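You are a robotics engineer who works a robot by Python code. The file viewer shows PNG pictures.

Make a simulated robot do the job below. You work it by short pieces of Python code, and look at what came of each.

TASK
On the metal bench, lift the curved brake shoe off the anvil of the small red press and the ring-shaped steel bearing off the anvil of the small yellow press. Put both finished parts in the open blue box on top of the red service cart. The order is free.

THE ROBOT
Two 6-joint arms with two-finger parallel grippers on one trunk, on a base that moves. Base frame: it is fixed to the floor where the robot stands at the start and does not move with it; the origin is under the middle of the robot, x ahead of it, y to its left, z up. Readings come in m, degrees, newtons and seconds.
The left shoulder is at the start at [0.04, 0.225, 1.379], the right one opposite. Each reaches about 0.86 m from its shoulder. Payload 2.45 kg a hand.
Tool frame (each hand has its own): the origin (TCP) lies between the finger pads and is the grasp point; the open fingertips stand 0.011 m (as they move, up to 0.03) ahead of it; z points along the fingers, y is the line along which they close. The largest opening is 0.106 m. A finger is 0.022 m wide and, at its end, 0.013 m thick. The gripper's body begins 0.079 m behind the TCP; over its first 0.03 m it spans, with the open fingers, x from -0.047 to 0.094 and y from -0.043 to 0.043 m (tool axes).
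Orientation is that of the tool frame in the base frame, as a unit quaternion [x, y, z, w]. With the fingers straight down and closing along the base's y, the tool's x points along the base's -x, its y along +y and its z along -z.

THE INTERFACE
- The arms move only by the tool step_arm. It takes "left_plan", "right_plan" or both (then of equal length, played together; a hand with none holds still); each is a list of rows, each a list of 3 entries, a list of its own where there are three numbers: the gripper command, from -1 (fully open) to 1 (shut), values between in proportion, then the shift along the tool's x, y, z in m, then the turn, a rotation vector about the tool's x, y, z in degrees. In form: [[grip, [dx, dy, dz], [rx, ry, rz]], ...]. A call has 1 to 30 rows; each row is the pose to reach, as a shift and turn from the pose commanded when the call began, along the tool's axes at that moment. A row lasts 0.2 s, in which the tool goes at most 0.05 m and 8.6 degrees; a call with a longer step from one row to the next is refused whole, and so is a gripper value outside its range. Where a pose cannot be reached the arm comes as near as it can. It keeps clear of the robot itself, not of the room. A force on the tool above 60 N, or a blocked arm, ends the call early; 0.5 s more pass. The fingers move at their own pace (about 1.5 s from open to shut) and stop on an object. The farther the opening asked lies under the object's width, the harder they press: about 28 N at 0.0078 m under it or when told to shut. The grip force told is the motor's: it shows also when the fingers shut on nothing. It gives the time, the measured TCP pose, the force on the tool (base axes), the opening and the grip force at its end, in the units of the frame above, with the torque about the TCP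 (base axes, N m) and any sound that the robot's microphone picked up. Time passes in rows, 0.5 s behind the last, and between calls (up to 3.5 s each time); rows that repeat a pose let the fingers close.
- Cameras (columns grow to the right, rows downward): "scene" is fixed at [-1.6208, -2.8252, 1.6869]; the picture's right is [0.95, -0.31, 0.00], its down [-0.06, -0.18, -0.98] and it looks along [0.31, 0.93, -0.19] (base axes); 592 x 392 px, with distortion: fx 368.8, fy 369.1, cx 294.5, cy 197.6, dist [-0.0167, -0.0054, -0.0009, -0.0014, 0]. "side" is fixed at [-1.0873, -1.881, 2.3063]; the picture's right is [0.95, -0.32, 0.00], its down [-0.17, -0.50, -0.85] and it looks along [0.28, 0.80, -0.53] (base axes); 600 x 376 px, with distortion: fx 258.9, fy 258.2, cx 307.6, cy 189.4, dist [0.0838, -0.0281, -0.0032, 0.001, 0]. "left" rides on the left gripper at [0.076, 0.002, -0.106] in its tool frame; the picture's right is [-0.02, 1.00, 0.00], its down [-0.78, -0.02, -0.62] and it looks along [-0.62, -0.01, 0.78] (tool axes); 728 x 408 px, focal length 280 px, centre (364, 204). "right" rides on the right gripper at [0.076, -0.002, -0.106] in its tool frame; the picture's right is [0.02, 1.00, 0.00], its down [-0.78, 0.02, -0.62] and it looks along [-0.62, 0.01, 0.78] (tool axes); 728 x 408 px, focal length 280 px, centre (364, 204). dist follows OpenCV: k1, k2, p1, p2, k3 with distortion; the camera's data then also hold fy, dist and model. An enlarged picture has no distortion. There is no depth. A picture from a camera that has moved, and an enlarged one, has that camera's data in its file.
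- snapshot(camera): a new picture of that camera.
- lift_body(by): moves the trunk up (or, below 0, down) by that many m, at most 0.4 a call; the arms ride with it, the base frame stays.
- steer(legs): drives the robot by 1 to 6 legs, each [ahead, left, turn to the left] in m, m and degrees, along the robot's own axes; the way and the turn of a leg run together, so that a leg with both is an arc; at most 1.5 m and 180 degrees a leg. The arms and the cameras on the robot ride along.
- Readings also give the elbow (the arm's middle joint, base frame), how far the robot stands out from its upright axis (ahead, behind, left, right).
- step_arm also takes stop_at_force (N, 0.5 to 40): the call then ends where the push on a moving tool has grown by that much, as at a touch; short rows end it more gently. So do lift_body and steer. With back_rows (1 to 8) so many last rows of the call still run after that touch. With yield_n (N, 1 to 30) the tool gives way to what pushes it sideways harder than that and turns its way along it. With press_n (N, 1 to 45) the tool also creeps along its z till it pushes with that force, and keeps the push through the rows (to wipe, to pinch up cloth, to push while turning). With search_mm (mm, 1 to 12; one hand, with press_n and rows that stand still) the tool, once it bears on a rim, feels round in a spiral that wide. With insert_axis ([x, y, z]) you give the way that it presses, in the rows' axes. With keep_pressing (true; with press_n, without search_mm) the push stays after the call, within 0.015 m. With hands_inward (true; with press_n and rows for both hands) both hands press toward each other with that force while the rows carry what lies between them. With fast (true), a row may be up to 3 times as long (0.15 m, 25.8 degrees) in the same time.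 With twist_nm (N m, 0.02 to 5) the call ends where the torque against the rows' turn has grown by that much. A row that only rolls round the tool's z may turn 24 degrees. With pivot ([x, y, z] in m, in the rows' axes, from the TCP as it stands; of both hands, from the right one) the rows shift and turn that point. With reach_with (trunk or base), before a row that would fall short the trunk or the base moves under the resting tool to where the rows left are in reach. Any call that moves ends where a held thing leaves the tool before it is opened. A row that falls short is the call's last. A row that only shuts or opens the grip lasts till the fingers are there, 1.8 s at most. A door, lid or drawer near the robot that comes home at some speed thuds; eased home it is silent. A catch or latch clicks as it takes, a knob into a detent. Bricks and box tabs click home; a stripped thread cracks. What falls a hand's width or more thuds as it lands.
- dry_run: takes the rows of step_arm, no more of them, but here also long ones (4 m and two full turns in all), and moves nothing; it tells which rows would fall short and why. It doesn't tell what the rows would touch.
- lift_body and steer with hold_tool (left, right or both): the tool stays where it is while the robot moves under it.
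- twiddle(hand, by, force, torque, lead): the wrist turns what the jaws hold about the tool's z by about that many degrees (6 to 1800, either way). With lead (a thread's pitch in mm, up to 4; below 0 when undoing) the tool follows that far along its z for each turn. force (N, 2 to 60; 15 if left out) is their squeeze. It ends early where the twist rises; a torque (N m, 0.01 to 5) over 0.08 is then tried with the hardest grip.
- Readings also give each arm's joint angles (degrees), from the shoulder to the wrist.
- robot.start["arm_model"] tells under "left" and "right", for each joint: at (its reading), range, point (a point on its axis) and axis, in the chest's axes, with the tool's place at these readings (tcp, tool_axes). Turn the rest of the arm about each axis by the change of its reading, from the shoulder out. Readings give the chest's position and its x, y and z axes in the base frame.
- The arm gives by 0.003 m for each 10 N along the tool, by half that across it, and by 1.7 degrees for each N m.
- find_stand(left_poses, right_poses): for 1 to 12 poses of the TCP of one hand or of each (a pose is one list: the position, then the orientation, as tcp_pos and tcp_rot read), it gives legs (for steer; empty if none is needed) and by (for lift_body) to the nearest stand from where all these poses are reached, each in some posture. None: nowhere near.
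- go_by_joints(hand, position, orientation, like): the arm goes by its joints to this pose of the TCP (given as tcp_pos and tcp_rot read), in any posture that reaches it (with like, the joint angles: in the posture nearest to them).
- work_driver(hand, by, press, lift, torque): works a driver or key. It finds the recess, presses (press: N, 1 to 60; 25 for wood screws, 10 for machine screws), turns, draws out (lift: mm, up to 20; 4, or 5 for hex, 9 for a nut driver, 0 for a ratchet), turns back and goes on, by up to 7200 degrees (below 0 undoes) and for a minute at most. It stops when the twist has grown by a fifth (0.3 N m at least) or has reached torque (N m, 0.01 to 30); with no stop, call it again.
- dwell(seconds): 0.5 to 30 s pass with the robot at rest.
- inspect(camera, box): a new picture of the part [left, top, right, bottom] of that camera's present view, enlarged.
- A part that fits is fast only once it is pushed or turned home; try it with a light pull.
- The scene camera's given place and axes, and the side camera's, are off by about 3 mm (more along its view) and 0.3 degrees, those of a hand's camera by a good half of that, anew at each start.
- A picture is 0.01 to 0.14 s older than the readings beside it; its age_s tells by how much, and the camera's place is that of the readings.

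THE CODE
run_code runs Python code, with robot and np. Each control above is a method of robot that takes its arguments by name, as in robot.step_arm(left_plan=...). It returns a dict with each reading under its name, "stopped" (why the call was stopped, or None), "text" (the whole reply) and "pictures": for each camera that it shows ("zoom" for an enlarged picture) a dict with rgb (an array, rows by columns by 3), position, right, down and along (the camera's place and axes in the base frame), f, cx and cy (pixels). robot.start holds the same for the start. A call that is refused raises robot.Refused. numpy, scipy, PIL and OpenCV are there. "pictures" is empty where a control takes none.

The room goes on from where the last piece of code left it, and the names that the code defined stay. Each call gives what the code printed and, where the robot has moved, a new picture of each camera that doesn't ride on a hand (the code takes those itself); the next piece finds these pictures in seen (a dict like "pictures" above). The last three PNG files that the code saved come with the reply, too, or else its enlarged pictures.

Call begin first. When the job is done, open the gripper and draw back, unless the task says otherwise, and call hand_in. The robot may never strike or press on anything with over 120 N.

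Request:
begin()

```text
The code runs in /workdir/runs/start0.
time_s: 0.0
left_tcp_pos: [0.5112, 0.2248, 1.178]
left_tcp_rot: [0.0, 1.0, 0.0, 0.0]
left_contact_force: [0.3, -0.3, -0.1]
left_moment: [0.01, 0.01, 0.0]
left_opening: 0.1062
left_grip_force: 0.0
left_joint angles: [139.1, 0.0, 0.0, 96.2, 0.0, -42.9, 0.0]
left_elbow: [0.2765, 0.2248, 1.6067]
right_tcp_pos: [0.3433, -0.496, 0.9998]
right_tcp_rot: [0.001, 1.0, 0.0, 0.0]
right_contact_force: [0.5, 0.3, 0.1]
right_moment: [0.01, -0.03, 0.0]
right_opening: 0.1061
right_grip_force: 0.0
right_joint angles: [144.8, 81.1, 0.0, 104.8, -91.7, -53.9, 18.2]
right_elbow: [0.0933, -0.5487, 1.4045]
trunk travel left (down, up): [-0.491, 0.014]
robot x, y, heading: [0.0026, -0.0032, 0.0]
stands out: [0.559, 0.343, 0.39, 0.611]
chest position: [-0.0012, -0.0001, 1.3786]
chest axes: [[1.0, 0.0, 0.0003], [0.0, 1.0, -0.0001], [-0.0003, 0.0001, 1.0]]
at 0 s; pictures: scene, side
```

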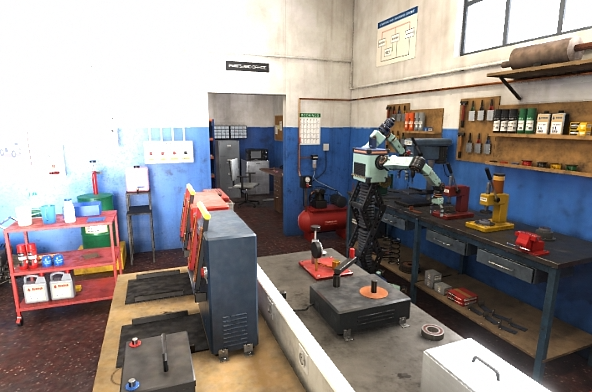

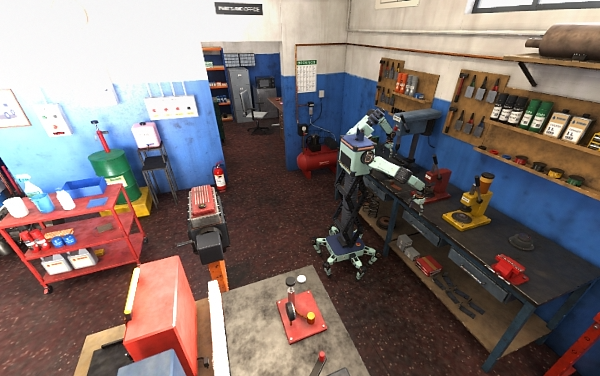

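```python
from PIL import Image
import json
print(robot.start.keys())
print(robot.start['arm_model'])
def save(p,name):
    Image.fromarray(np.asarray(p['rgb']).astype(np.uint8)).save(name)
z=robot.inspect(camera='side',box=[380,130,540,250])
save(z['pictures']['zoom'],'a.png')
print(z['text'])
z2=robot.inspect(camera='scene',box=[400,150,560,270])
save(z2['pictures']['zoom'],'b.png')
r=robot.snapshot(camera='right')
save(r['pictures']['right'],'c.png')
print(r['text'])
```

```text
dict_keys(['stopped', 'text', 'time_s', 'left_tcp_pos', 'left_tcp_rot', 'left_contact_force', 'left_moment', 'left_opening', 'left_grip_force', 'left_joint angles', 'left_elbow', 'right_tcp_pos', 'right_tcp_rot', 'right_contact_force', 'right_moment', 'right_opening', 'right_grip_force', 'right_joint angles', 'right_elbow', 'trunk travel left (down, up)', 'robot x, y, heading', 'stands out', 'chest position', 'chest axes', 'pictures', 'arm_model'])
{'left': {'at': [139.11, 0.0, 0.0, 96.19, 0.0, -42.91, 0.0], 'range': [[-66.0, 170.0], [-23.0, 147.0], [0.0, 0.0], [2.0, 144.0], [-164.0, 164.0], [-115.0, 115.0], [-172.0, 172.0]], 'point': [[0.0403, 0.1549, 0.0], [0.0403, 0.2249, 0.0], [0.1042, 0.2249, 0.0737], [0.2759, 0.2249, 0.2261], [0.3665, 0.2249, 0.1727], [0.5122, 0.2249, 0.0158], [0.5122, 0.2249, -0.0392]], 'axis': [[0.0, -1.0, -0.0001], [-0.7558, -0.0001, 0.6548], [0.0, 0.0, 0.0], [0.0, 1.0, 0.0001], [-0.6807, -0.0001, 0.7326], [0.0, -1.0, -0.0001], [0.0002, -0.0001, 1.0]], 'slides': [False, False, False, False, False, False, False], 'tcp': [0.5122, 0.2249, -0.2012], 'tool_axes': [[-1.0, 0.0, 0.0002], [0.0, 1.0, 0.0001], [-0.0002, 0.0001, -1.0]]}, 'right': {'at': [144.83, 81.09, 0.0, 104.82, -91.71, -53.9, 18.17], 'range': [[-66.0, 170.0], [-23.0, 147.0], [0.0, 0.0], [2.0, 144.0], [-164.0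, 164.0], [-115.0, 115.0], [-172.0, 172.0]], 'point': [[0.0403, -0.1551, 0.0], [0.0403, -0.2251, 0.0], [0.049, -0.3215, 0.0123], [0.0939, -0.5463, 0.0238], [0.1801, -0.5495, -0.0363], [0.3443, -0.4954, -0.1625], [0.3443, -0.4954, -0.2175]], 'axis': [[0.0, -1.0, -0.0001], [0.8173, 0.0001, -0.5763], [0.0, 0.0, 0.0], [0.5693, 0.1549, 0.8074], [0.7672, 0.2527, -0.5895], [0.3122, -0.95, -0.0009], [-0.0006, 0.0007, -1.0]], 'slides': [False, False, False, False, False, False, False], 'tcp': [0.3442, -0.4952, -0.3795], 'tool_axes': [[-1.0, -0.0004, 0.0006], [-0.0004, 1.0, 0.0007], [-0.0006, 0.0007, -1.0]]}}
3.16 times; it has an f, cx and cy of its own
taken
at 0 s; pictures: a.png, b.png, c.png
```

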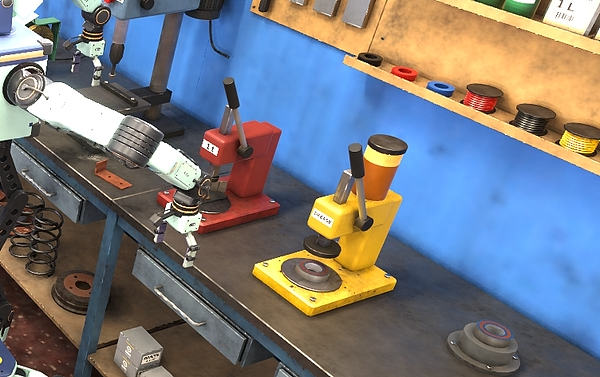

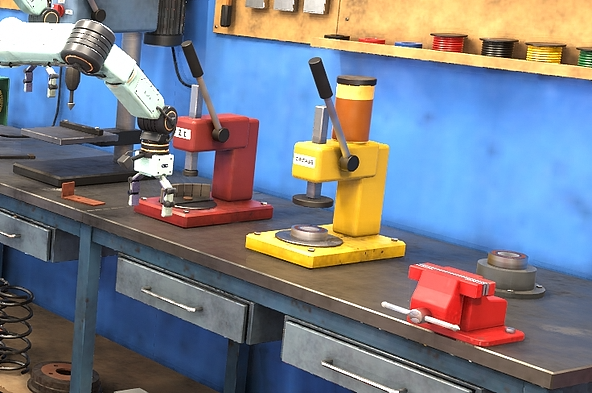

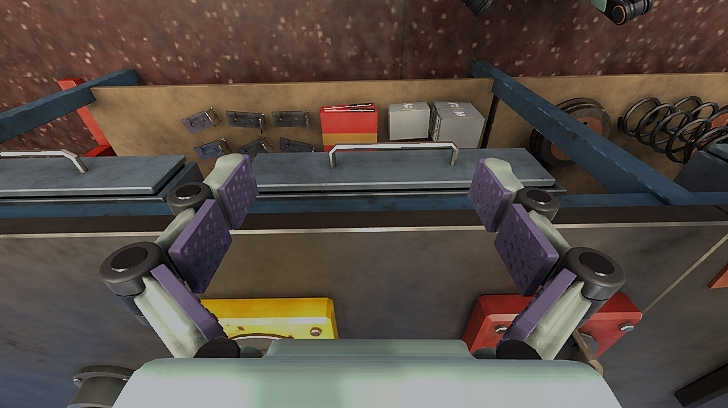

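```python
import cv2
from scipy.spatial.transform import Rotation as Rot
print({k:(v if k!='rgb' else v.shape) for k,v in z['pictures']['zoom'].items()})
print({k:(v if k!='rgb' else v.shape) for k,v in robot.start['pictures']['side'].items()})
print({k:(v if k!='rgb' else v.shape) for k,v in r['pictures']['right'].items()})
def zoom(cam,box,name=None):
    z=robot.inspect(camera=cam,box=box)['pictures']['zoom']
    if name: save(z,name)
    return z
za=zoom('scene',[425,185,485,225],'a.png')
zb=zoom('scene',[462,200,522,240],'b.png')
zc=zoom('side',[0,160,160,300],'c.png')
```

```text
{'position': array([-1.0873, -1.881 ,  2.3063]), 'right': array([ 0.9459, -0.3246,  0.    ]), 'down': array([-0.171 , -0.4984, -0.8499]), 'along': array([ 0.2758,  0.8039, -0.527 ]), 'f': 818.9, 'cx': -163.7, 'cy': 185.7, 'age_s': 0.099, 'rgb': (377, 600, 3)}
{'position': array([-1.0873, -1.881 ,  2.3063]), 'right': array([ 0.9459, -0.3246,  0.    ]), 'down': array([-0.171 , -0.4984, -0.8499]), 'along': array([ 0.2758,  0.8039, -0.527 ]), 'f': 258.9, 'cx': 307.6, 'cy': 189.4, 'fy': 258.2, 'dist': array([ 0.0838, -0.0281, -0.0032,  0.001 ,  0.    ]), 'model': 'radial', 'age_s': 0.099, 'rgb': (376, 600, 3)}
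{'position': array([ 0.2662, -0.4962,  1.1063]), 'right': array([-0.0222,  0.9998,  0.0012]), 'down': array([0.7834, 0.0167, 0.6213]), 'along': array([ 0.6212,  0.0147, -0.7836]), 'f': 279.9, 'cx': 364.0, 'cy': 204.0, 'age_s': 0.097, 'rgb': (408, 728, 3)}
at 0 s; pictures: a.png, b.png, c.png
```

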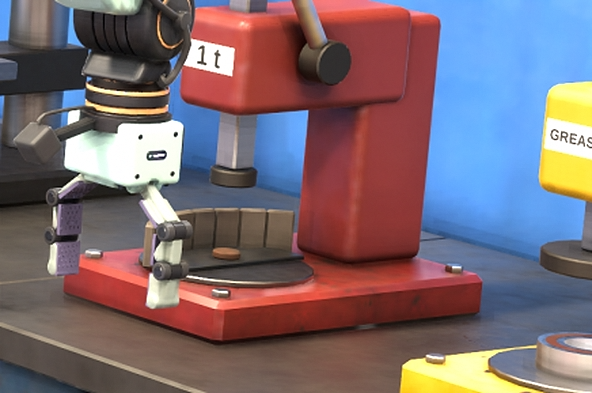

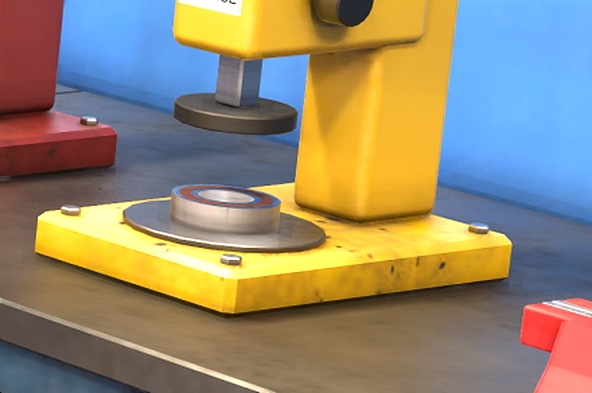

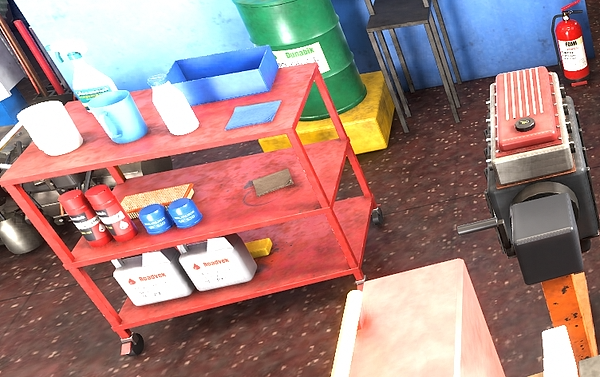

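```python
zd=zoom('side',[412,178,462,212],'a.png')
ze=zoom('side',[442,198,492,232],'b.png')
zf=zoom('scene',[40,170,150,250],'c.png')
def ray(p,u,v):
    if 'dist' in p:
        K=np.array([[p['f'],0,p['cx']],[0,p['fy'],p['cy']],[0,0,1]])
        x,y=cv2.undistortPoints(np.array([[[u,v]]],float),K,np.array(p['dist']))[0,0]
    else:
        x=(u-p['cx'])/p['f'];y=(v-p['cy'])/p['f']
    d=np.array(p['along'])+x*np.array(p['right'])+y*np.array(p['down'])
    return np.array(p['position'],float),d/np.linalg.norm(d)
def tri(*obs):
    A=np.zeros((3,3));b=np.zeros(3);R=[]
    for p,u,v in obs:
        o,d=ray(p,u,v);M=np.eye(3)-np.outer(d,d);A+=M;b+=M@o;R.append((o,M))
    X=np.linalg.solve(A,b)
    return X.round(4),[round(float(np.linalg.norm(M@(X-o))),4) for o,M in R]
def onz(p,u,v,z):
    o,d=ray(p,u,v);return (o+d*(z-o[2])/d[2]).round(4)
def proj(p,X):
    X=np.array(X)-p['position'];x=X@p['right']/(X@p['along']);y=X@p['down']/(X@p['along'])
    if 'dist' in p:
        k1,k2,p1,p2,k3=p['dist'];r2=x*x+y*y;s=1+k1*r2+k2*r2*r2+k3*r2**3
        x,y=x*s+2*p1*x*y+p2*(r2+2*x*x),y*s+p1*(r2+2*y*y)+2*p2*x*y
        return np.array([p['f']*x+p['cx'],p['fy']*y+p['cy']])
    return np.array([p['f']*x+p['cx'],p['f']*y+p['cy']])
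```

```text
at 0 s; pictures: a.png, b.png, c.png
```

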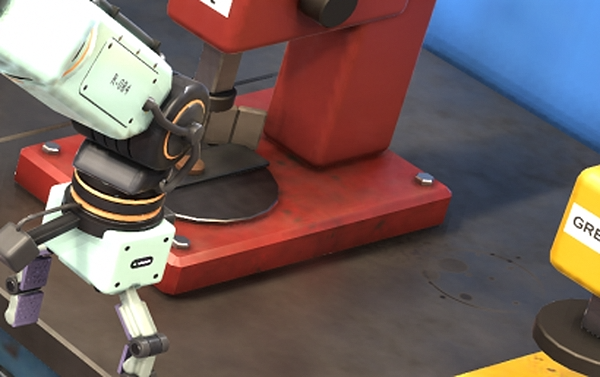

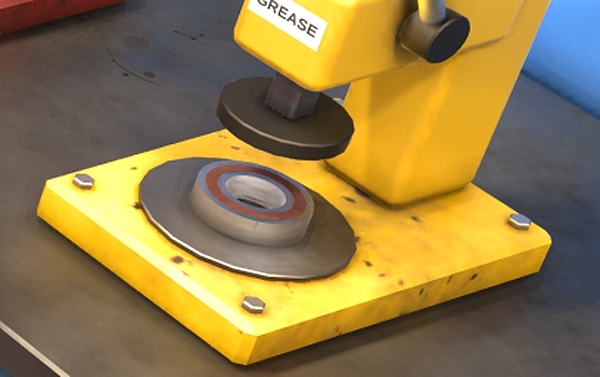

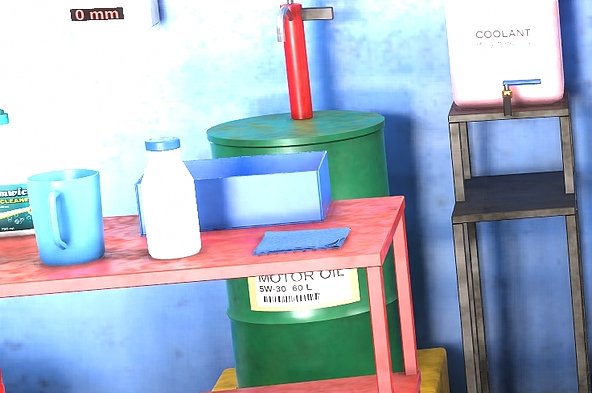

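```python
print('Y bolt FL',tri((zb,70,208),(ze,84,179)))
print('Y bolt FR',tri((zb,231,258),(ze,254,302)))
print('Y bolt BR',tri((zb,478,226),(ze,519,219)))
print('bearing top',tri((zb,226,196),(ze,254,190)))
print('Y ram disc',tri((zb,236,104),(ze,290,108)))
print('Y corner bottom',tri((zb,229,314),(ze,246,365)))
print('R bolt FL',tri((za,93,252),(zd,51,147)))
print('R bolt FR',tri((za,221,292),(zd,180,241)))
print('R bolt BR',tri((za,454,267),(zd,425,178)))
print('R rivet',tri((za,226,251),(zd,196,165)))
print('R ram',tri((za,233,176),(zd,216,97)))
print('cart corner near right',tri((zf,380,255),(zc,293,126)))
print('cart corner far right',tri((zf,404,196),(zc,317,63)))
print('box far right top',tri((zf,327,151),(zc,269,46)))
print('box near right top',tri((zf,318,170),(zc,260,68)))
print('bottle cap',tri((zf,162,141),(zc,157,78)))
print('cup top',tri((zf,63,175),(zc,109,99)))
```

```text
Y bolt FL (array([ 0.6309, -0.5428,  0.921 ]), [0.0035, 0.0035])
Y bolt FR (array([ 0.6402, -0.7016,  0.9194]), [0.0033, 0.0033])
Y bolt BR (array([ 0.9092, -0.6905,  0.92  ]), [0.0035, 0.0035])
bearing top (array([ 0.717 , -0.6172,  0.9427]), [0.0028, 0.0028])
Y ram disc (array([ 0.7164, -0.6197,  1.0214]), [0.004, 0.004])
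Y corner bottom (array([ 0.6232, -0.7234,  0.8812]), [0.0049, 0.0049])
R bolt FL (array([ 0.613 , -0.1422,  0.9204]), [0.0035, 0.0035])
R bolt FR (array([ 0.6218, -0.3013,  0.9188]), [0.0032, 0.0032])
R bolt BR (array([ 0.8924, -0.2903,  0.9191]), [0.0037, 0.0037])
R rivet (array([ 0.6941, -0.2254,  0.9345]), [0.0057, 0.0057])
R ram (array([ 0.6935, -0.2268,  1.0052]), [0.0056, 0.0056])
cart corner near right (array([-2.1561,  0.6521,  0.8416]), [0.0048, 0.0048])
cart corner far right (array([-2.1707,  1.1007,  0.8517]), [0.0052, 0.0052])
box far right top (array([-2.3022,  1.1012,  0.9535]), [0.0051, 0.0051])
box near right top (array([-2.2904,  0.9293,  0.9492]), [0.0057, 0.0057])
bottle cap (array([-2.4996,  0.7433,  1.0557]), [0.0038, 0.0038])
cup top (array([-2.6567,  0.748 ,  1.0033]), [0.0052, 0.0052])
at 0 s; pictures: none, as the robot has not moved
```

```python
pr0=r['pictures']['right']
print('Y bolt FL',tri((zb,70,208),(ze,84,179),(pr0,316,331)))
print('R bolt FR',tri((za,221,292),(zd,180,241),(pr0,501,329)))
print('R bolt FL',tri((za,93,252),(zd,51,147),(pr0,627,327)))
for u,v in [(10,235),(360,229),(700,222)]:
    print(onz(pr0,u,v,0.88))
l=robot.snapshot(camera='left')['pictures']['left']
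save(l,'a.png')
zoom('side',[310,100,430,290],'b.png')
zoom('side',[150,160,400,376],'c.png')
```

```text
Y bolt FL (array([ 0.6236, -0.5495,  0.9245]), [0.0037, 0.0043, 0.0014])
R bolt FR (array([ 0.6165, -0.3078,  0.9219]), [0.004, 0.0032, 0.0017])
R bolt FL (array([ 0.6129, -0.1427,  0.9201]), [0.0037, 0.0035, 0.001])
[ 0.4987 -0.8905  0.88  ]
[ 0.4811 -0.4956  0.88  ]
[ 0.4628 -0.1254  0.88  ]
at 0 s; pictures: a.png, b.png, c.png
```

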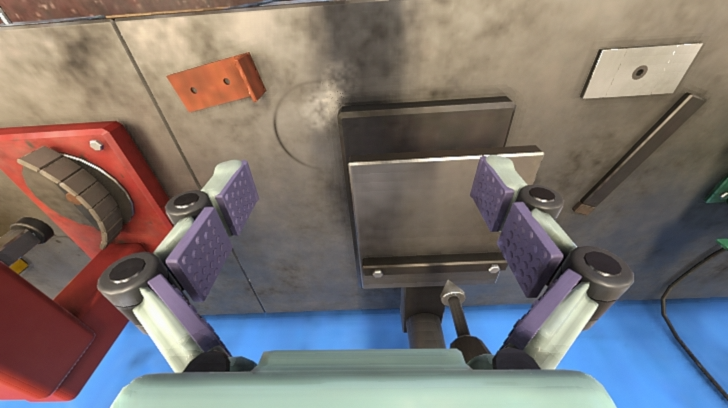

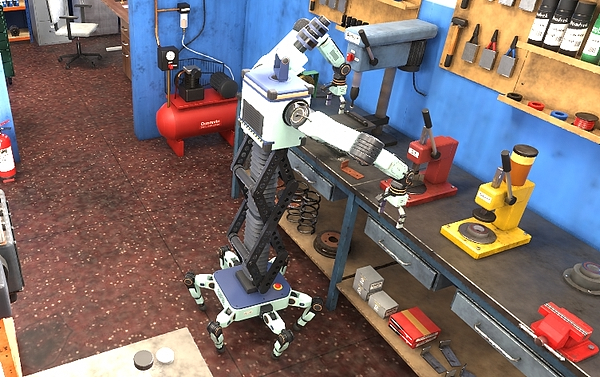

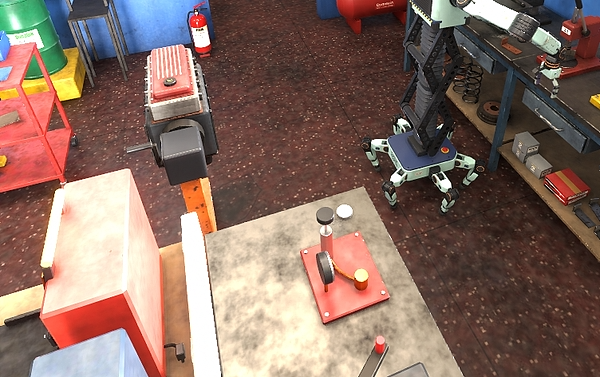

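```python
zl=zoom('left',[0,120,200,280])
Image.fromarray(zl['rgb'][::-1,::-1]).save('a.png')
AM=robot.start['arm_model']
def fk(hand,q,chest=None,caxes=None):
    m=AM[hand];Rm=np.eye(3);t=np.zeros(3);pts=[]
    for i in range(7):
        a=np.array(m['axis'][i]);p=np.array(m['point'][i])
        pts.append(Rm@p+t)
        if np.linalg.norm(a)<0.5: continue
        Ri=Rot.from_rotvec(a/np.linalg.norm(a)*np.radians(q[i]-m['at'][i])).as_matrix()
        t=Rm@(p-Ri@p)+t;Rm=Rm@Ri
    pos=Rm@np.array(m['tcp'])+t;Rt=Rm@np.array(m['tool_axes']).T
    pts=np.array(pts)
    if chest is not None:
        C=np.array(caxes).T if caxes is not None else np.eye(3)
        pos=C@pos+chest;Rt=C@Rt;pts=pts@C.T+chest
    return pos,Rt,pts
from scipy.optimize import least_squares
def ik(hand,pos,Rt,chest,caxes=None,n=30,seed=None):
    m=AM[hand];idx=[0,1,3,4,5,6];rg=np.array(m['range'])[idx];sols=[]
    rs=np.random.RandomState(0)
    def f(x):
        q=np.zeros(7);q[idx]=x;p,R_,_=fk(hand,q,chest,caxes)
        return np.r_[p-pos,0.2*Rot.from_matrix(R_@Rt.T).as_rotvec()]
    for k in range(n):
        x0=rs.uniform(rg[:,0],rg[:,1]) if (seed is None or k>0) else np.clip(np.array(seed)[idx],rg[:,0]+.1,rg[:,1]-.1)
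        s=least_squares(f,x0,bounds=(rg[:,0],rg[:,1]),x_scale=50,max_nfev=60)
        if s.cost<1e-7:
            q=np.zeros(7);q[idx]=s.x
            if not any(np.abs(q-o).max()<2 for o in sols): sols.append(q.round(1))
    return sols
def ori(yaw,tilt,camup=True,roll=0):
    # z: heading yaw, tilt below horizontal
    y,t=np.radians([yaw,tilt])
    z=np.array([np.cos(y)*np.cos(t),np.sin(y)*np.cos(t),-np.sin(t)])
    x=np.array([np.cos(y)*np.sin(t),np.sin(y)*np.sin(t),np.cos(t)])
    if not camup: x=-x
    M=np.c_[x,np.cross(z,x),z]
    return M@Rot.from_euler('z',roll,degrees=True).as_matrix()
S=robot.start
ch=np.array(S['chest position'])
print(fk('right',S['right_joint angles'],ch)[0])
for hand,p,yaw in [('right',[0.70,-0.62,0.94],2.7),('right',[0.70,-0.62,0.94],-20),('right',[0.65,-0.22,0.95],2.7),('right',[0.5,-0.4,1.0],2.7),('left',[0.65,-0.22,0.95],-30)]:
  for dz in [0,-0.2]:
    for cu in [True,False]:
        s=ik(hand,np.array(p),ori(yaw,20,cu),ch+[0,0,dz],n=12)
        print(hand,p,yaw,dz,cu,[list(map(float,q)) for q in s])
```

```text
[ 0.34280076 -0.49539804  0.99890581]
right [0.7, -0.62, 0.94] 2.7 0 True []
right [0.7, -0.62, 0.94] 2.7 0 False []
right [0.7, -0.62, 0.94] 2.7 -0.2 True [[90.7, 41.6, 0.0, 31.6, 94.4, -41.0, 65.2], [90.7, 41.6, 0.0, 31.6, -85.6, 41.0, -114.8]]
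right [0.7, -0.62, 0.94] 2.7 -0.2 False [[90.6, 41.6, 0.0, 31.5, -85.6, 41.0, 65.3], [90.6, 41.6, 0.0, 31.5, 94.4, -41.0, -114.7]]
right [0.7, -0.62, 0.94] -20 0 True []
right [0.7, -0.62, 0.94] -20 0 False []
right [0.7, -0.62, 0.94] -20 -0.2 True [[104.0, 38.0, 0.0, 55.6, 148.1, -25.0, 15.2], [104.0, 38.0, 0.0, 55.6, -31.9, 25.0, -164.8]]
right [0.7, -0.62, 0.94] -20 -0.2 False [[104.0, 38.0, 0.0, 55.6, -32.0, 25.0, 15.2], [104.0, 38.1, 0.0, 55.6, 148.0, -25.0, -164.8]]
right [0.65, -0.22, 0.95] 2.7 0 True []
right [0.65, -0.22, 0.95] 2.7 0 False [[86.5, 0.6, 0.0, 76.5, -3.6, 60.0, 0.7]]
right [0.65, -0.22, 0.95] 2.7 -0.2 True []
right [0.65, -0.22, 0.95] 2.7 -0.2 False [[120.9, 1.0, 0.0, 105.4, -3.9, 54.6, 0.6]]
right [0.5, -0.4, 1.0] 2.7 0 True [[99.4, 42.1, 0.0, 104.6, 139.4, -71.3, -10.3], [99.4, 42.1, 0.0, 104.6, -40.6, 71.3, 169.7]]
right [0.5, -0.4, 1.0] 2.7 0 False [[99.4, 42.2, 0.0, 104.6, 139.4, -71.3, 169.7], [99.4, 42.1, 0.0, 104.6, -40.6, 71.3, -10.3]]
right [0.5, -0.4, 1.0] 2.7 -0.2 True []
right [0.5, -0.4, 1.0] 2.7 -0.2 False []
left [0.65, -0.22, 0.95] -30 0 True []
left [0.65, -0.22, 0.95] -30 0 False []
left [0.65, -0.22, 0.95] -30 -0.2 True []
left [0.65, -0.22, 0.95] -30 -0.2 False []
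at 0 s; pictures: a.png
```

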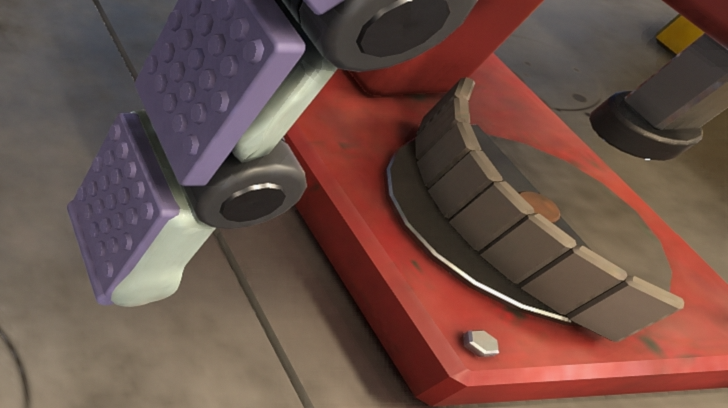

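```python
z1=z['pictures']['zoom'];z2_=z2['pictures']['zoom']
print('red lever tip',tri((z2_,187,45),(z1,229,82)))
print('yel lever tip',tri((z2_,316,62),(z1,355,148)))
print('red hub',tri((za,331,62),(zd,338,8)))
print('yel hub',tri((zb,355,5),(ze,448,42)))
ST={}
def upd(r):
    for k,v in r.items():
        if k not in('pictures','text'): ST[k]=v
    return r
upd(robot.start)
def pose(hand):
    return np.array(ST[hand+'_tcp_pos'],float),Rot.from_quat(ST[hand+'_tcp_rot']).as_matrix()
GR={'left':-1,'right':-1}
def rows_to(hand,pos,Rt=None,grip=None,step=0.03,dstep=6,hold=0):
    p0,R0=pose(hand)
    if Rt is None: Rt=R0
    if pos is None: pos=p0
    g=GR[hand] if grip is None else grip
    d=R0.T@(np.array(pos)-p0);rv=Rot.from_matrix(R0.T@Rt).as_rotvec(degrees=True)
    n=max(1,int(np.ceil(max(np.linalg.norm(d)/step,np.linalg.norm(rv)/dstep))))
    rows=[[g,(d*k/n).tolist(),(rv*k/n).tolist()] for k in range(1,n+1)]
    return rows+[rows[-1]]*hold
def brief(r,hands=('left','right')):
    print('stopped:',r.get('stopped'),'t',r.get('time_s'))
    for h in hands:
        if h+'_tcp_pos' in r:
            print(h,r[h+'_tcp_pos'],r[h+'_tcp_rot'],'F',r[h+'_contact_force'],'M',r[h+'_moment'],'open',r[h+'_opening'],'gf',r[h+'_grip_force'],'q',r[h+'_joint angles'],'elb',r[h+'_elbow'])
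    print('base',r.get('robot x, y, heading'),'chest',r.get('chest position'),'out',r.get('stands out'))
def move(hand,pos=None,Rt=None,grip=None,step=0.03,dstep=6,hold=0,quiet=False,**kw):
    rows=rows_to(hand,pos,Rt,grip,step,dstep,hold)
    assert len(rows)<=30,len(rows)
    if grip is not None: GR[hand]=grip
    r=upd(robot.step_arm(**{hand+'_plan':rows},**kw))
    if not quiet: brief(r,(hand,))
    return r
def dry(hand,pos=None,Rt=None,**k):
    r=robot.dry_run(**{hand+'_plan':rows_to(hand,pos,Rt,**k)});print(r['text']);return r
def snap(hand,name=None,flip=False):
    p=robot.snapshot(camera=hand)['pictures'][hand]
    if name: Image.fromarray(p['rgb'][::-1,::-1] if flip else p['rgb']).save(name)
    return p
dry('right',[0.45,-0.42,1.02],ori(30,60,False))
```

```text
red lever tip (array([ 0.5978, -0.2809,  1.3631]), [0.0031, 0.0031])
yel lever tip (array([ 0.6183, -0.6788,  1.3623]), [0.0018, 0.0018])
red hub (array([ 0.7339, -0.288 ,  1.1188]), [0.0038, 0.0038])
yel hub (array([ 0.7586, -0.6844,  1.114 ]), [0.0035, 0.0035])
every row is in reach
at 0 s; pictures: scene, side
```

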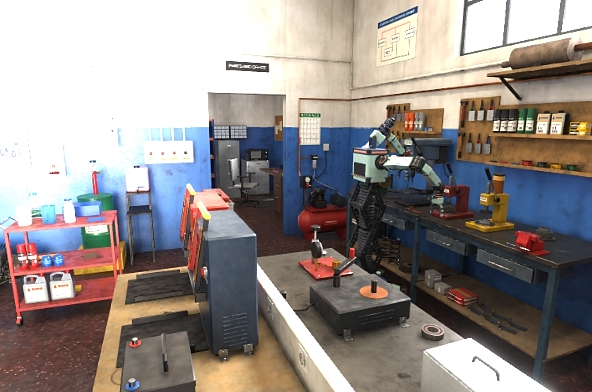

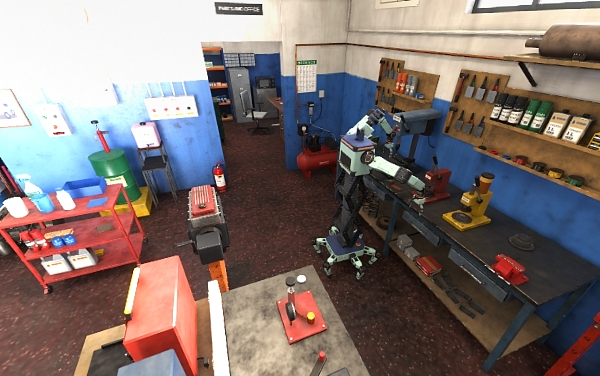

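```python
r=move('right',[0.52,-0.37,0.98],ori(42,72,False))
p1=snap('right','a.png',True)
print(proj(p1,[0.69,-0.22,0.94]))
```

```text
stopped: None t 2.4
right [0.5208, -0.3681, 0.9793] [-0.354, 0.922, 0.056, 0.146] F [0.0, 0.5, 0.4] M [0.02, -0.03, 0.02] open 0.1061 gf 0.0 q [112.4, 30.0, 0.0, 86.3, 19.4, -18.2, -88.8] elb [0.3134, -0.3864, 1.4608]
base [0.0026, -0.0032, 0.0] chest [-0.0, -0.0016, 1.3789] out [0.575, 0.344, 0.39, 0.472]
[357.9041401  273.54994525]
at 2 s; pictures: scene, side, a.png
```

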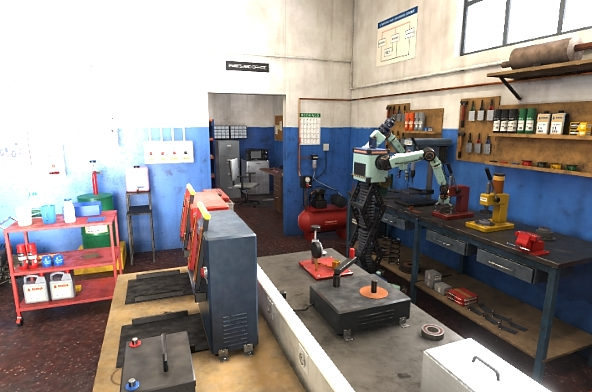

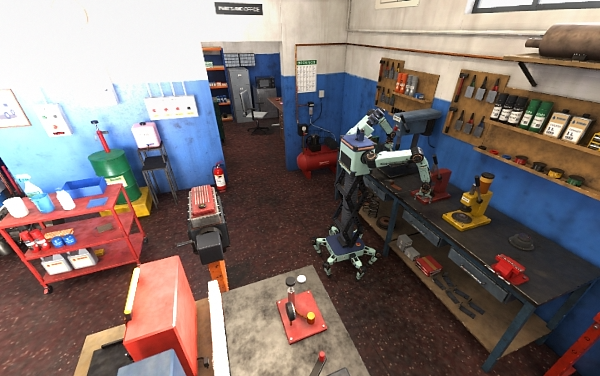

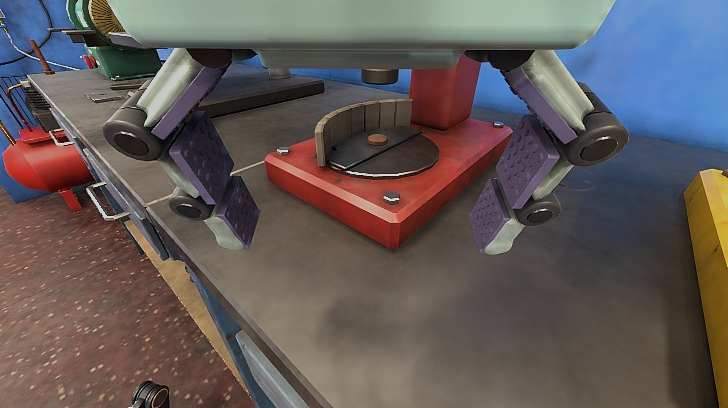

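```python
def flip(p):
    q=dict(p);h,w=p['rgb'].shape[:2]
    q['rgb']=np.ascontiguousarray(p['rgb'][::-1,::-1]);q['right']=-np.array(p['right']);q['down']=-np.array(p['down'])
    q['cx']=w-1-p['cx'];q['cy']=h-1-p['cy'];return q
def zoomat(hand,X,half,name=None,fl=False):
    p=robot.snapshot(camera=hand)['pictures'][hand]
    h,w=p['rgb'].shape[:2]
    u,v=proj(p,X);hv=half*h/w
    u=np.clip(u,half,w-half);v=np.clip(v,hv,h-hv)
    z=robot.inspect(camera=hand,box=[int(u-half),int(v-hv),int(u+half),int(v+hv)])['pictures']['zoom']
    if fl: z=flip(z)
    if name: save(z,name)
    return z
zr1=zoomat('right',[0.69,-0.22,0.94],130,'a.png',True)
r=move('right',[0.51,-0.22,0.98],ori(3,68,False))
p2=flip(snap('right'));save(p2,'b.png')
zr2=zoomat('right',[0.69,-0.22,0.94],130,'c.png',True)
```

```text
stopped: None t 4.6
right [0.5134, -0.2531, 0.983] [-0.099, 0.978, 0.025, 0.18] F [0.3, -0.2, -0.7] M [0.04, -0.02, -0.01] open 0.1061 gf 0.1 q [114.6, 9.2, 0.0, 102.7, 152.6, -8.8, -172.7] elb [0.3422, -0.2773, 1.4877]
base [0.0026, -0.0032, 0.0] chest [0.0001, 0.0003, 1.3786] out [0.558, 0.344, 0.39, 0.39]
at 5 s; pictures: scene, side, a.png, b.png, c.png
```

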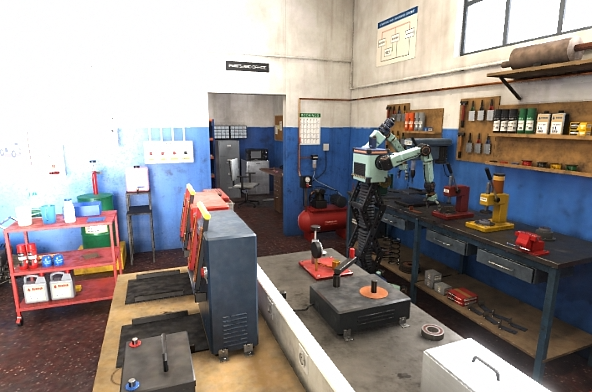

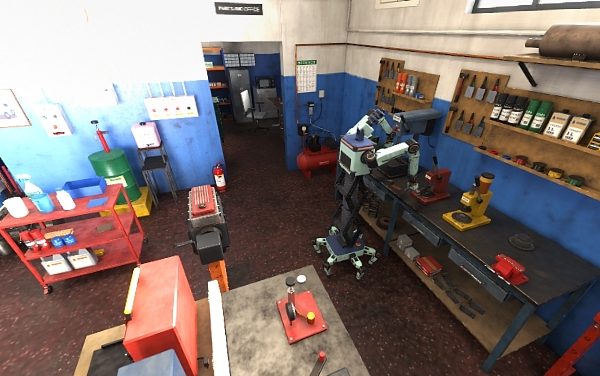

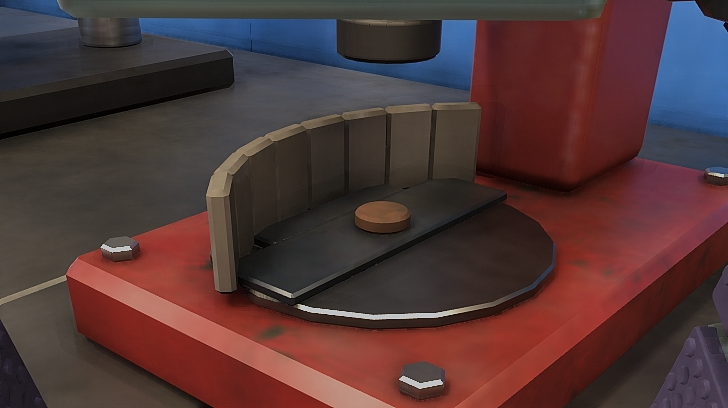

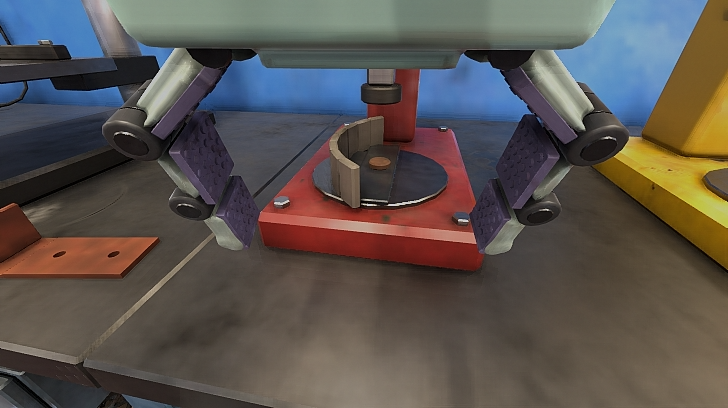

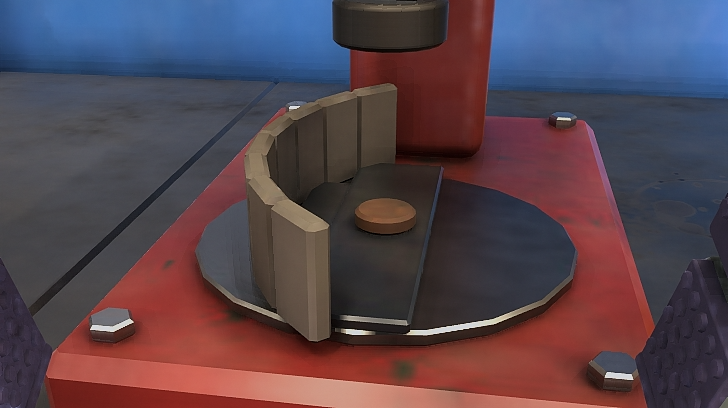

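```python
zlf=flip(zl)
print('bolt FL',tri((zr1,120,244),(zr2,110,317),(zlf,482,340)))
print('bolt FR',tri((zr1,422,373),(zr2,613,364)))
print('bolt BR',tri((zr1,718,171),(zr2,563,115)))
print('rivet top',tri((zr1,382,211),(zr2,385,210)))
print('web front right corner top',tri((zr1,294,296),(zr2,408,322)))
print('web back right corner top',tri((zr1,508,192),(zr2,442,166)))
print('shoe front end top',tri((zr1,217,194),(zr2,318,228),(zlf,682,301)))
print('shoe front end bottom',tri((zr1,226,292),(zr2,320,341)))
print('shoe back end top',tri((zr1,477,104),(zr2,393,85),(zlf,467,80)))
print('ram bottom ctr-ish',tri((zr1,388,54),(zr2,390,42)))
print('base FL corner top',tri((zr1,78,258),(zr2,57,352)))
for u,v in [(318,228),(283,204),(258,176),(254,152),(268,131),(291,114),(321,101),(356,91),(393,85)]:
    print(onz(zr2,u,v,0.97))
for u,v in [(682,301),(627,277),(576,246),(533,214),(496,181),(471,150),(461,122),(459,98),(467,80)]:
    print('L',onz(zlf,u,v,0.97))
```

```text
bolt FL (array([ 0.6083, -0.154 ,  0.9259]), [0.001, 0.0011, 0.0005])
bolt FR (array([ 0.6175, -0.3125,  0.9241]), [0.0005, 0.0005])
bolt BR (array([ 0.8852, -0.3021,  0.9266]), [0.0006, 0.0006])
rivet top (array([ 0.6936, -0.2293,  0.9365]), [0.0006, 0.0006])
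web front right corner top (array([ 0.6211, -0.2496,  0.9288]), [0.0004, 0.0004])
web back right corner top (array([ 0.7717, -0.2434,  0.9292]), [0.0004, 0.0004])
shoe front end top (array([ 0.6076, -0.2257,  0.9654]), [0.0007, 0.0018, 0.0014])
shoe front end bottom (array([ 0.6102, -0.2235,  0.9252]), [0.0007, 0.0007])
shoe back end top (array([ 0.774 , -0.2184,  0.9655]), [0.0011, 0.0004, 0.0007])
ram bottom ctr-ish (array([ 0.6938, -0.2295,  0.9997]), [0.0005, 0.0005])
base FL corner top (array([ 0.5968, -0.1385,  0.9177]), [0.0005, 0.0005])
[ 0.594  -0.2279  0.97  ]
[ 0.6086 -0.2139  0.97  ]
[ 0.6295 -0.1996  0.97  ]
[ 0.6519 -0.191   0.97  ]
[ 0.6761 -0.1883  0.97  ]
[ 0.6996 -0.1903  0.97  ]
[ 0.7209 -0.197   0.97  ]
[ 0.74   -0.2077  0.97  ]
[ 0.7537 -0.2214  0.97  ]
L [ 0.6059 -0.2216  0.97  ]
L [ 0.6204 -0.2044  0.97  ]
L [ 0.64   -0.1916  0.97  ]
L [ 0.6614 -0.1827  0.97  ]
L [ 0.685  -0.1771  0.97  ]
L [ 0.7087 -0.1773  0.97  ]
L [ 0.7315 -0.1851  0.97  ]
L [ 0.7521 -0.1963  0.97  ]
L [ 0.7683 -0.2113  0.97  ]
at 5 s; pictures: none, as the robot has not moved
```

```python
def overlay(p,pts,name,scale=2,labels=None,lines=None):
    im=cv2.resize(np.ascontiguousarray(p['rgb']).astype(np.uint8),None,fx=scale,fy=scale,interpolation=cv2.INTER_CUBIC)
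    P=lambda X:tuple(int(round(a)) for a in (proj(p,X)+0.5)*scale-0.5)
    for L in (lines or []):
        for a,b in zip(L[:-1],L[1:]): cv2.line(im,P(a),P(b),(0,255,0),1,cv2.LINE_AA)
    for i,X in enumerate(pts):
        cv2.circle(im,P(X),3,(255,0,255),-1)
        if labels: cv2.putText(im,str(labels[i]),P(X),0,0.45,(255,255,0),1)
    Image.fromarray(im).save(name)
p0,R0=pose('right')
zg=zoomat('scene',p0+[0.04,0,0.09],36)
T=lambda v:p0+R0@np.array(v)
lines=[[T([-0.047,0,-0.079]),T([0.094,0,-0.079]),T([0.094,0,-0.109]),T([-0.047,0,-0.109]),T([-0.047,0,-0.079])],[T([0,0,0.03]),T([0,0,-0.2])]]
overlay(zg,[T([0,0,0]),T([0.076,0,-0.106])],'a.png',2,lines=lines)
pl=flip(snap('left'));save(pl,'b.png')
```

```text
at 5 s; pictures: a.png, b.png
```

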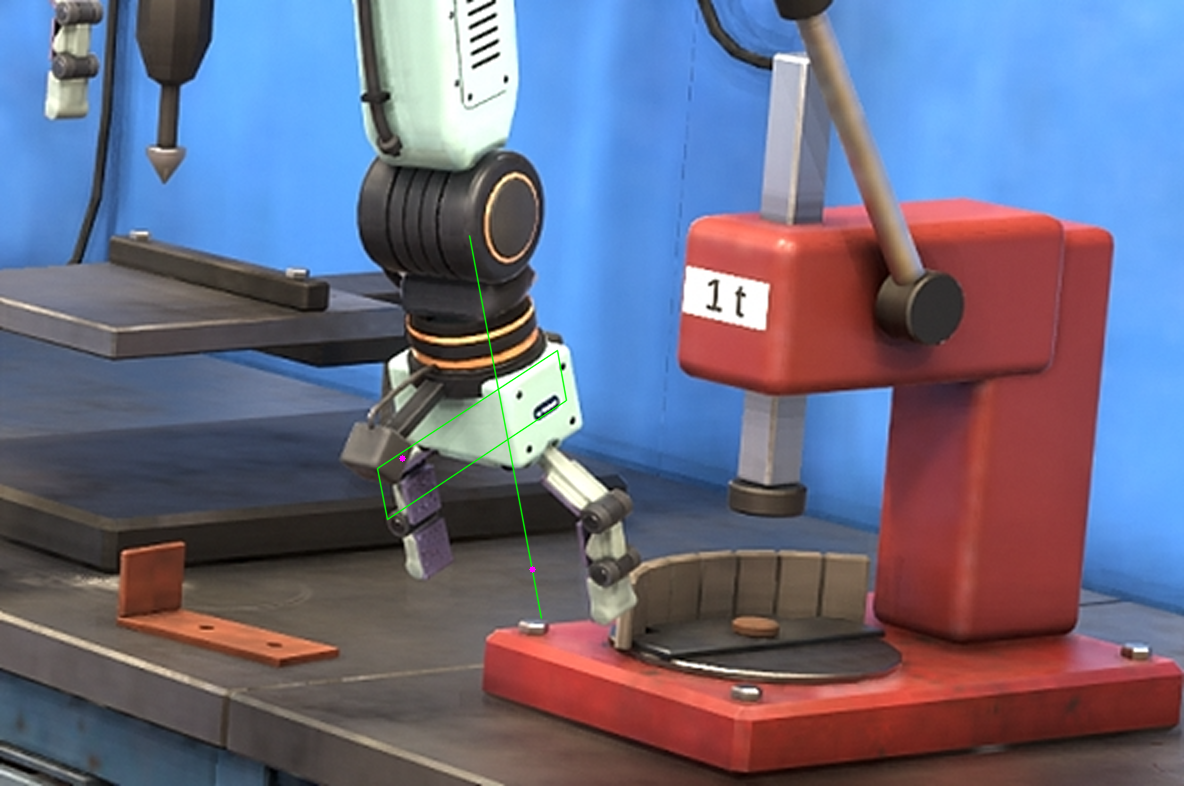

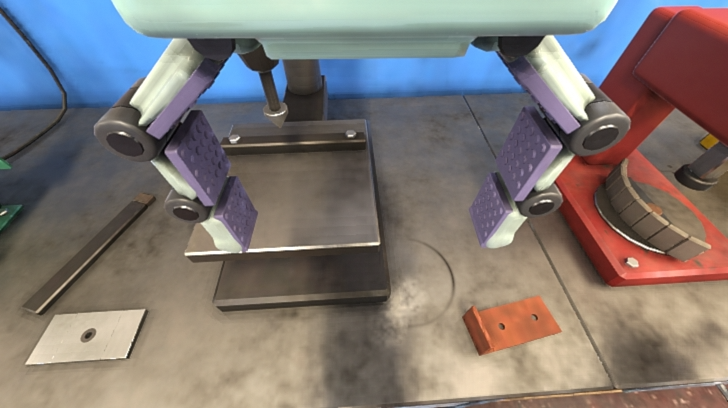

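```python
known={'FL':[0.6083,-0.154,0.9259],'FR':[0.6175,-0.3125,0.9241],'BR':[0.8852,-0.3021,0.9266],'riv':[0.6936,-0.2293,0.9365]}
def fitrot(obs):
    a=[];b=[]
    for p,u,v,X in obs:
        o,d=ray(p,u,v);a.append(d);e=np.array(X)-o;b.append(e/np.linalg.norm(e))
    a=np.mean(a,0);b=np.mean(b,0);a/=np.linalg.norm(a);b/=np.linalg.norm(b)
    return Rot.from_rotvec(np.cross(a,b)).as_matrix()
CS=fitrot([(za,93,252,known['FL']),(za,221,292,known['FR']),(za,454,267,known['BR']),(za,226,251,known['riv'])])
CD=fitrot([(zd,51,147,known['FL']),(zd,180,241,known['FR']),(zd,425,178,known['BR'])])
print(Rot.from_matrix(CS).as_rotvec(degrees=True),Rot.from_matrix(CD).as_rotvec(degrees=True))
def cor(p):
    C=CS if p['position'][2]<2 else CD
    q=dict(p)
    for k in('right','down','along'): q[k]=C@np.array(p[k])
    return q
print('bearing top',tri((cor(zb),226,196),(cor(ze),254,190)))
print('Y ram disc',tri((cor(zb),236,104),(cor(ze),290,108)))
print('Y bolts',tri((cor(zb),70,208),(cor(ze),84,179)),tri((cor(zb),231,258),(cor(ze),254,302)),tri((cor(zb),478,226),(cor(ze),519,219)))
RB=Rot.from_euler('z',2.6,degrees=True).as_matrix()
OR=np.array([0.694,-0.2295,0]);OY=np.array([0.712,-0.628,0])
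def boxlines(O,lo,hi,Rm=RB):
    c=lambda i,j,k:O+Rm@np.array([(lo,hi)[i][0],(lo,hi)[j][1],(lo,hi)[k][2]])
    L=[[c(0,0,k),c(1,0,k),c(1,1,k),c(0,1,k),c(0,0,k)] for k in(0,1)]
    return L+[[c(i,j,0),c(i,j,1)] for i in(0,1) for j in(0,1)]
def circ(O,r,z,n=32): return [np.array([O[0]+r*np.cos(a),O[1]+r*np.sin(a),z]) for a in np.linspace(0,2*np.pi,n+1)]
L=boxlines(OR,[-0.04,-0.045,1.065],[0.14,0.045,1.155])+boxlines(OR,[-0.1,-0.095,0.887],[0.21,0.095,0.918])+[circ(OR,0.02,1.0),circ(OR,0.07,0.924)]
overlay(cor(zg),[T([0,0,0]),T([0.076,0,-0.106])],'a.png',2,lines=L+boxlines(p0,[-0.047,-0.043,-0.109],[0.047,0.043,-0.079],R0))
zy=zoomat('scene',[0.72,-0.62,1.02],36);zy2=zoomat('side',[0.72,-0.62,1.02],28)
L=boxlines(OY,[-0.04,-0.045,1.065],[0.14,0.045,1.155])+boxlines(OY,[-0.1,-0.095,0.887],[0.21,0.095,0.918])+[circ(OY,0.042,1.01),circ(OY,0.042,1.022),circ(OY,0.07,0.924),circ(OY,0.036,0.945)]
overlay(cor(zy),[],'b.png',2,lines=L);overlay(cor(zy2),[],'c.png',2,lines=L)
```

```text
[ 0.02998559 -0.06094218 -0.11517844] [-0.03585667  0.01332627 -0.0307531 ]
bearing top (array([ 0.7138, -0.6252,  0.9471]), [0.0005, 0.0005])
Y ram disc (array([ 0.7134, -0.6275,  1.0255]), [0.0006, 0.0006])
Y bolts (array([ 0.6276, -0.5513,  0.9256]), [0.0002, 0.0002]) (array([ 0.6374, -0.709 ,  0.9237]), [0.0001, 0.0001]) (array([ 0.906 , -0.6981,  0.9242]), [0.0001, 0.0001])
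at 5 s; pictures: a.png, b.png, c.png
```

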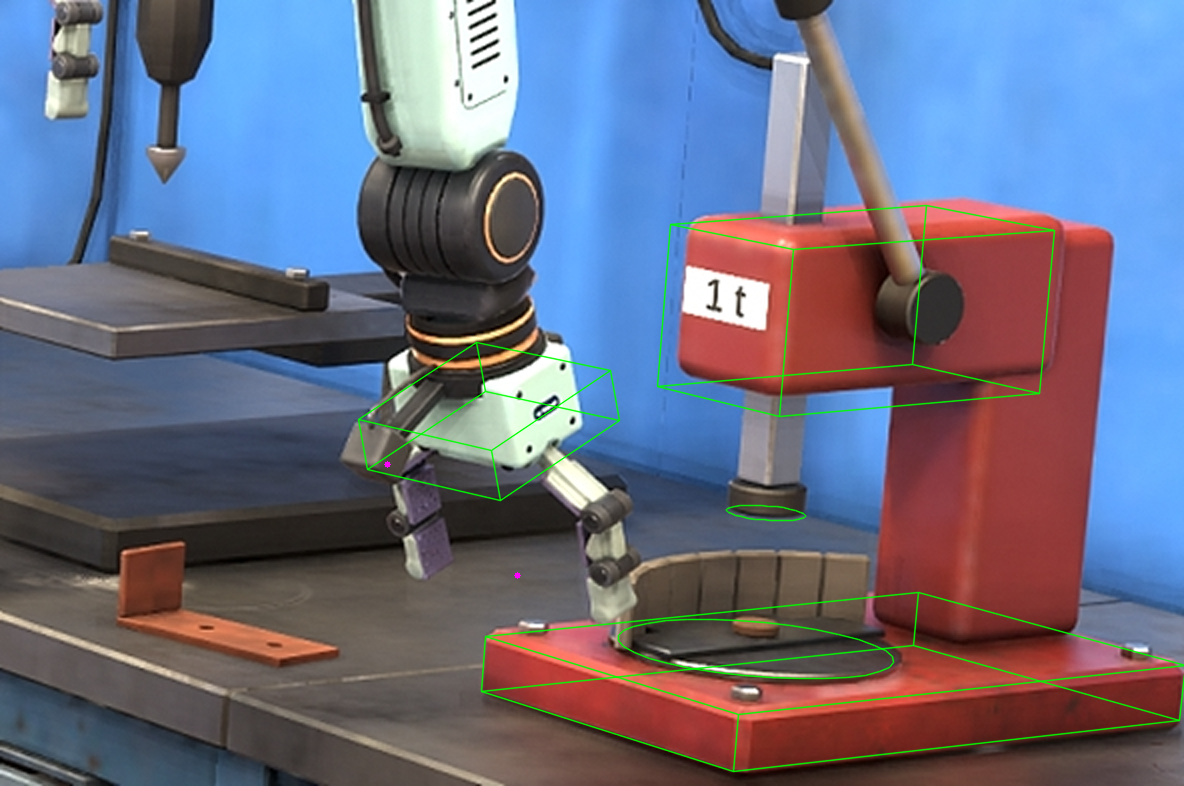

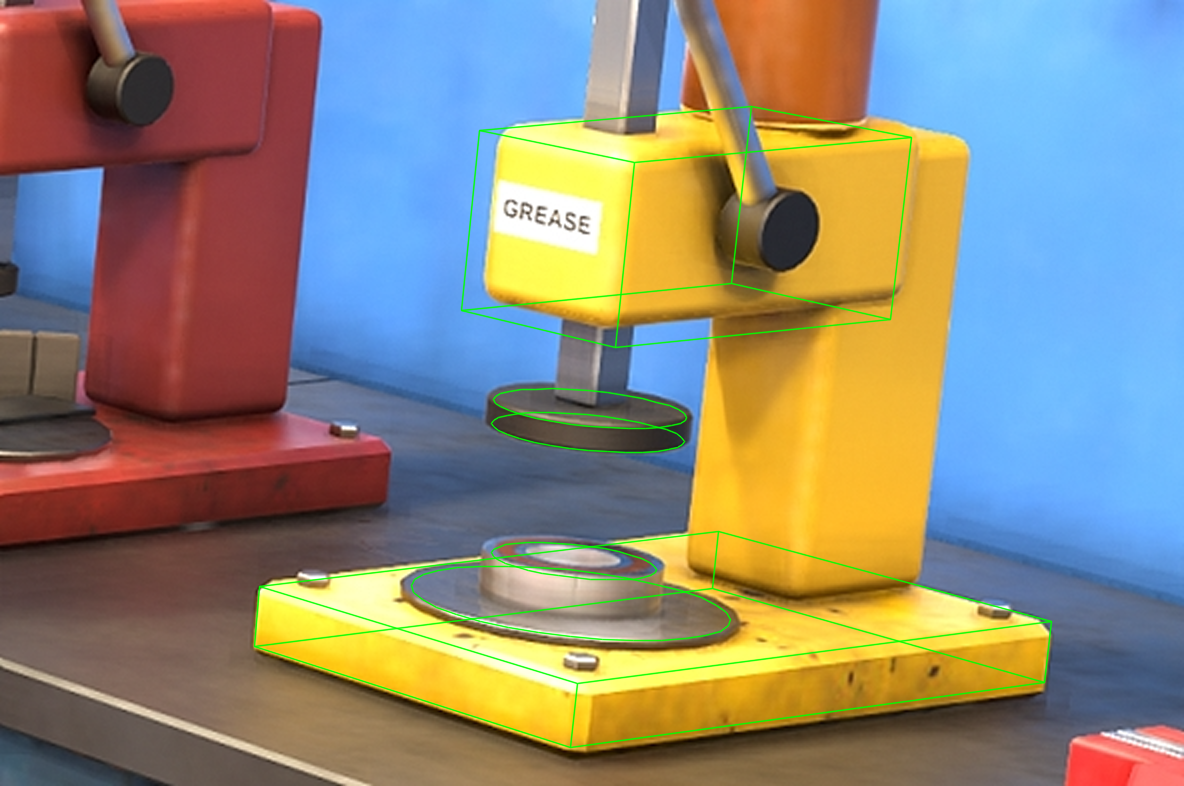

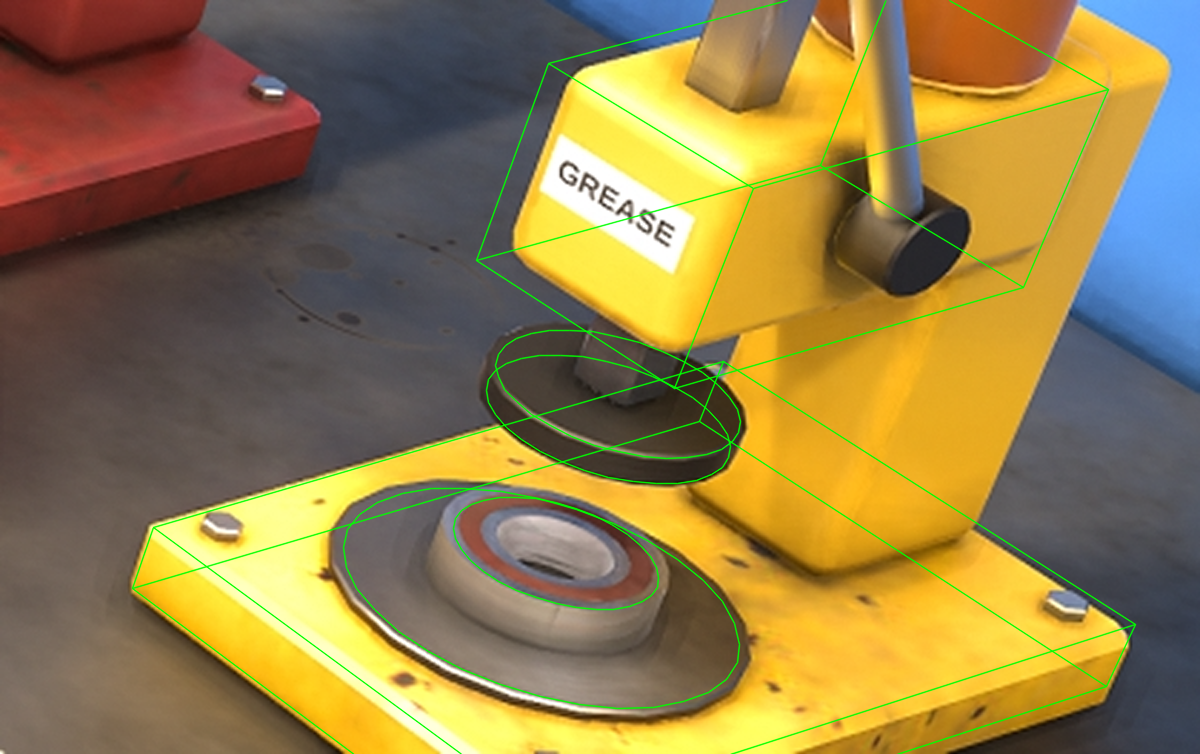

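```python
zs1=cor(zoom('scene',[0,150,260,322],'a.png'))
zs2=cor(zoom('side',[30,110,270,260],'b.png'))
zs3=cor(zoom('side',[45,160,135,216],'c.png'))
```

```text
at 5 s; pictures: a.png, b.png, c.png
```

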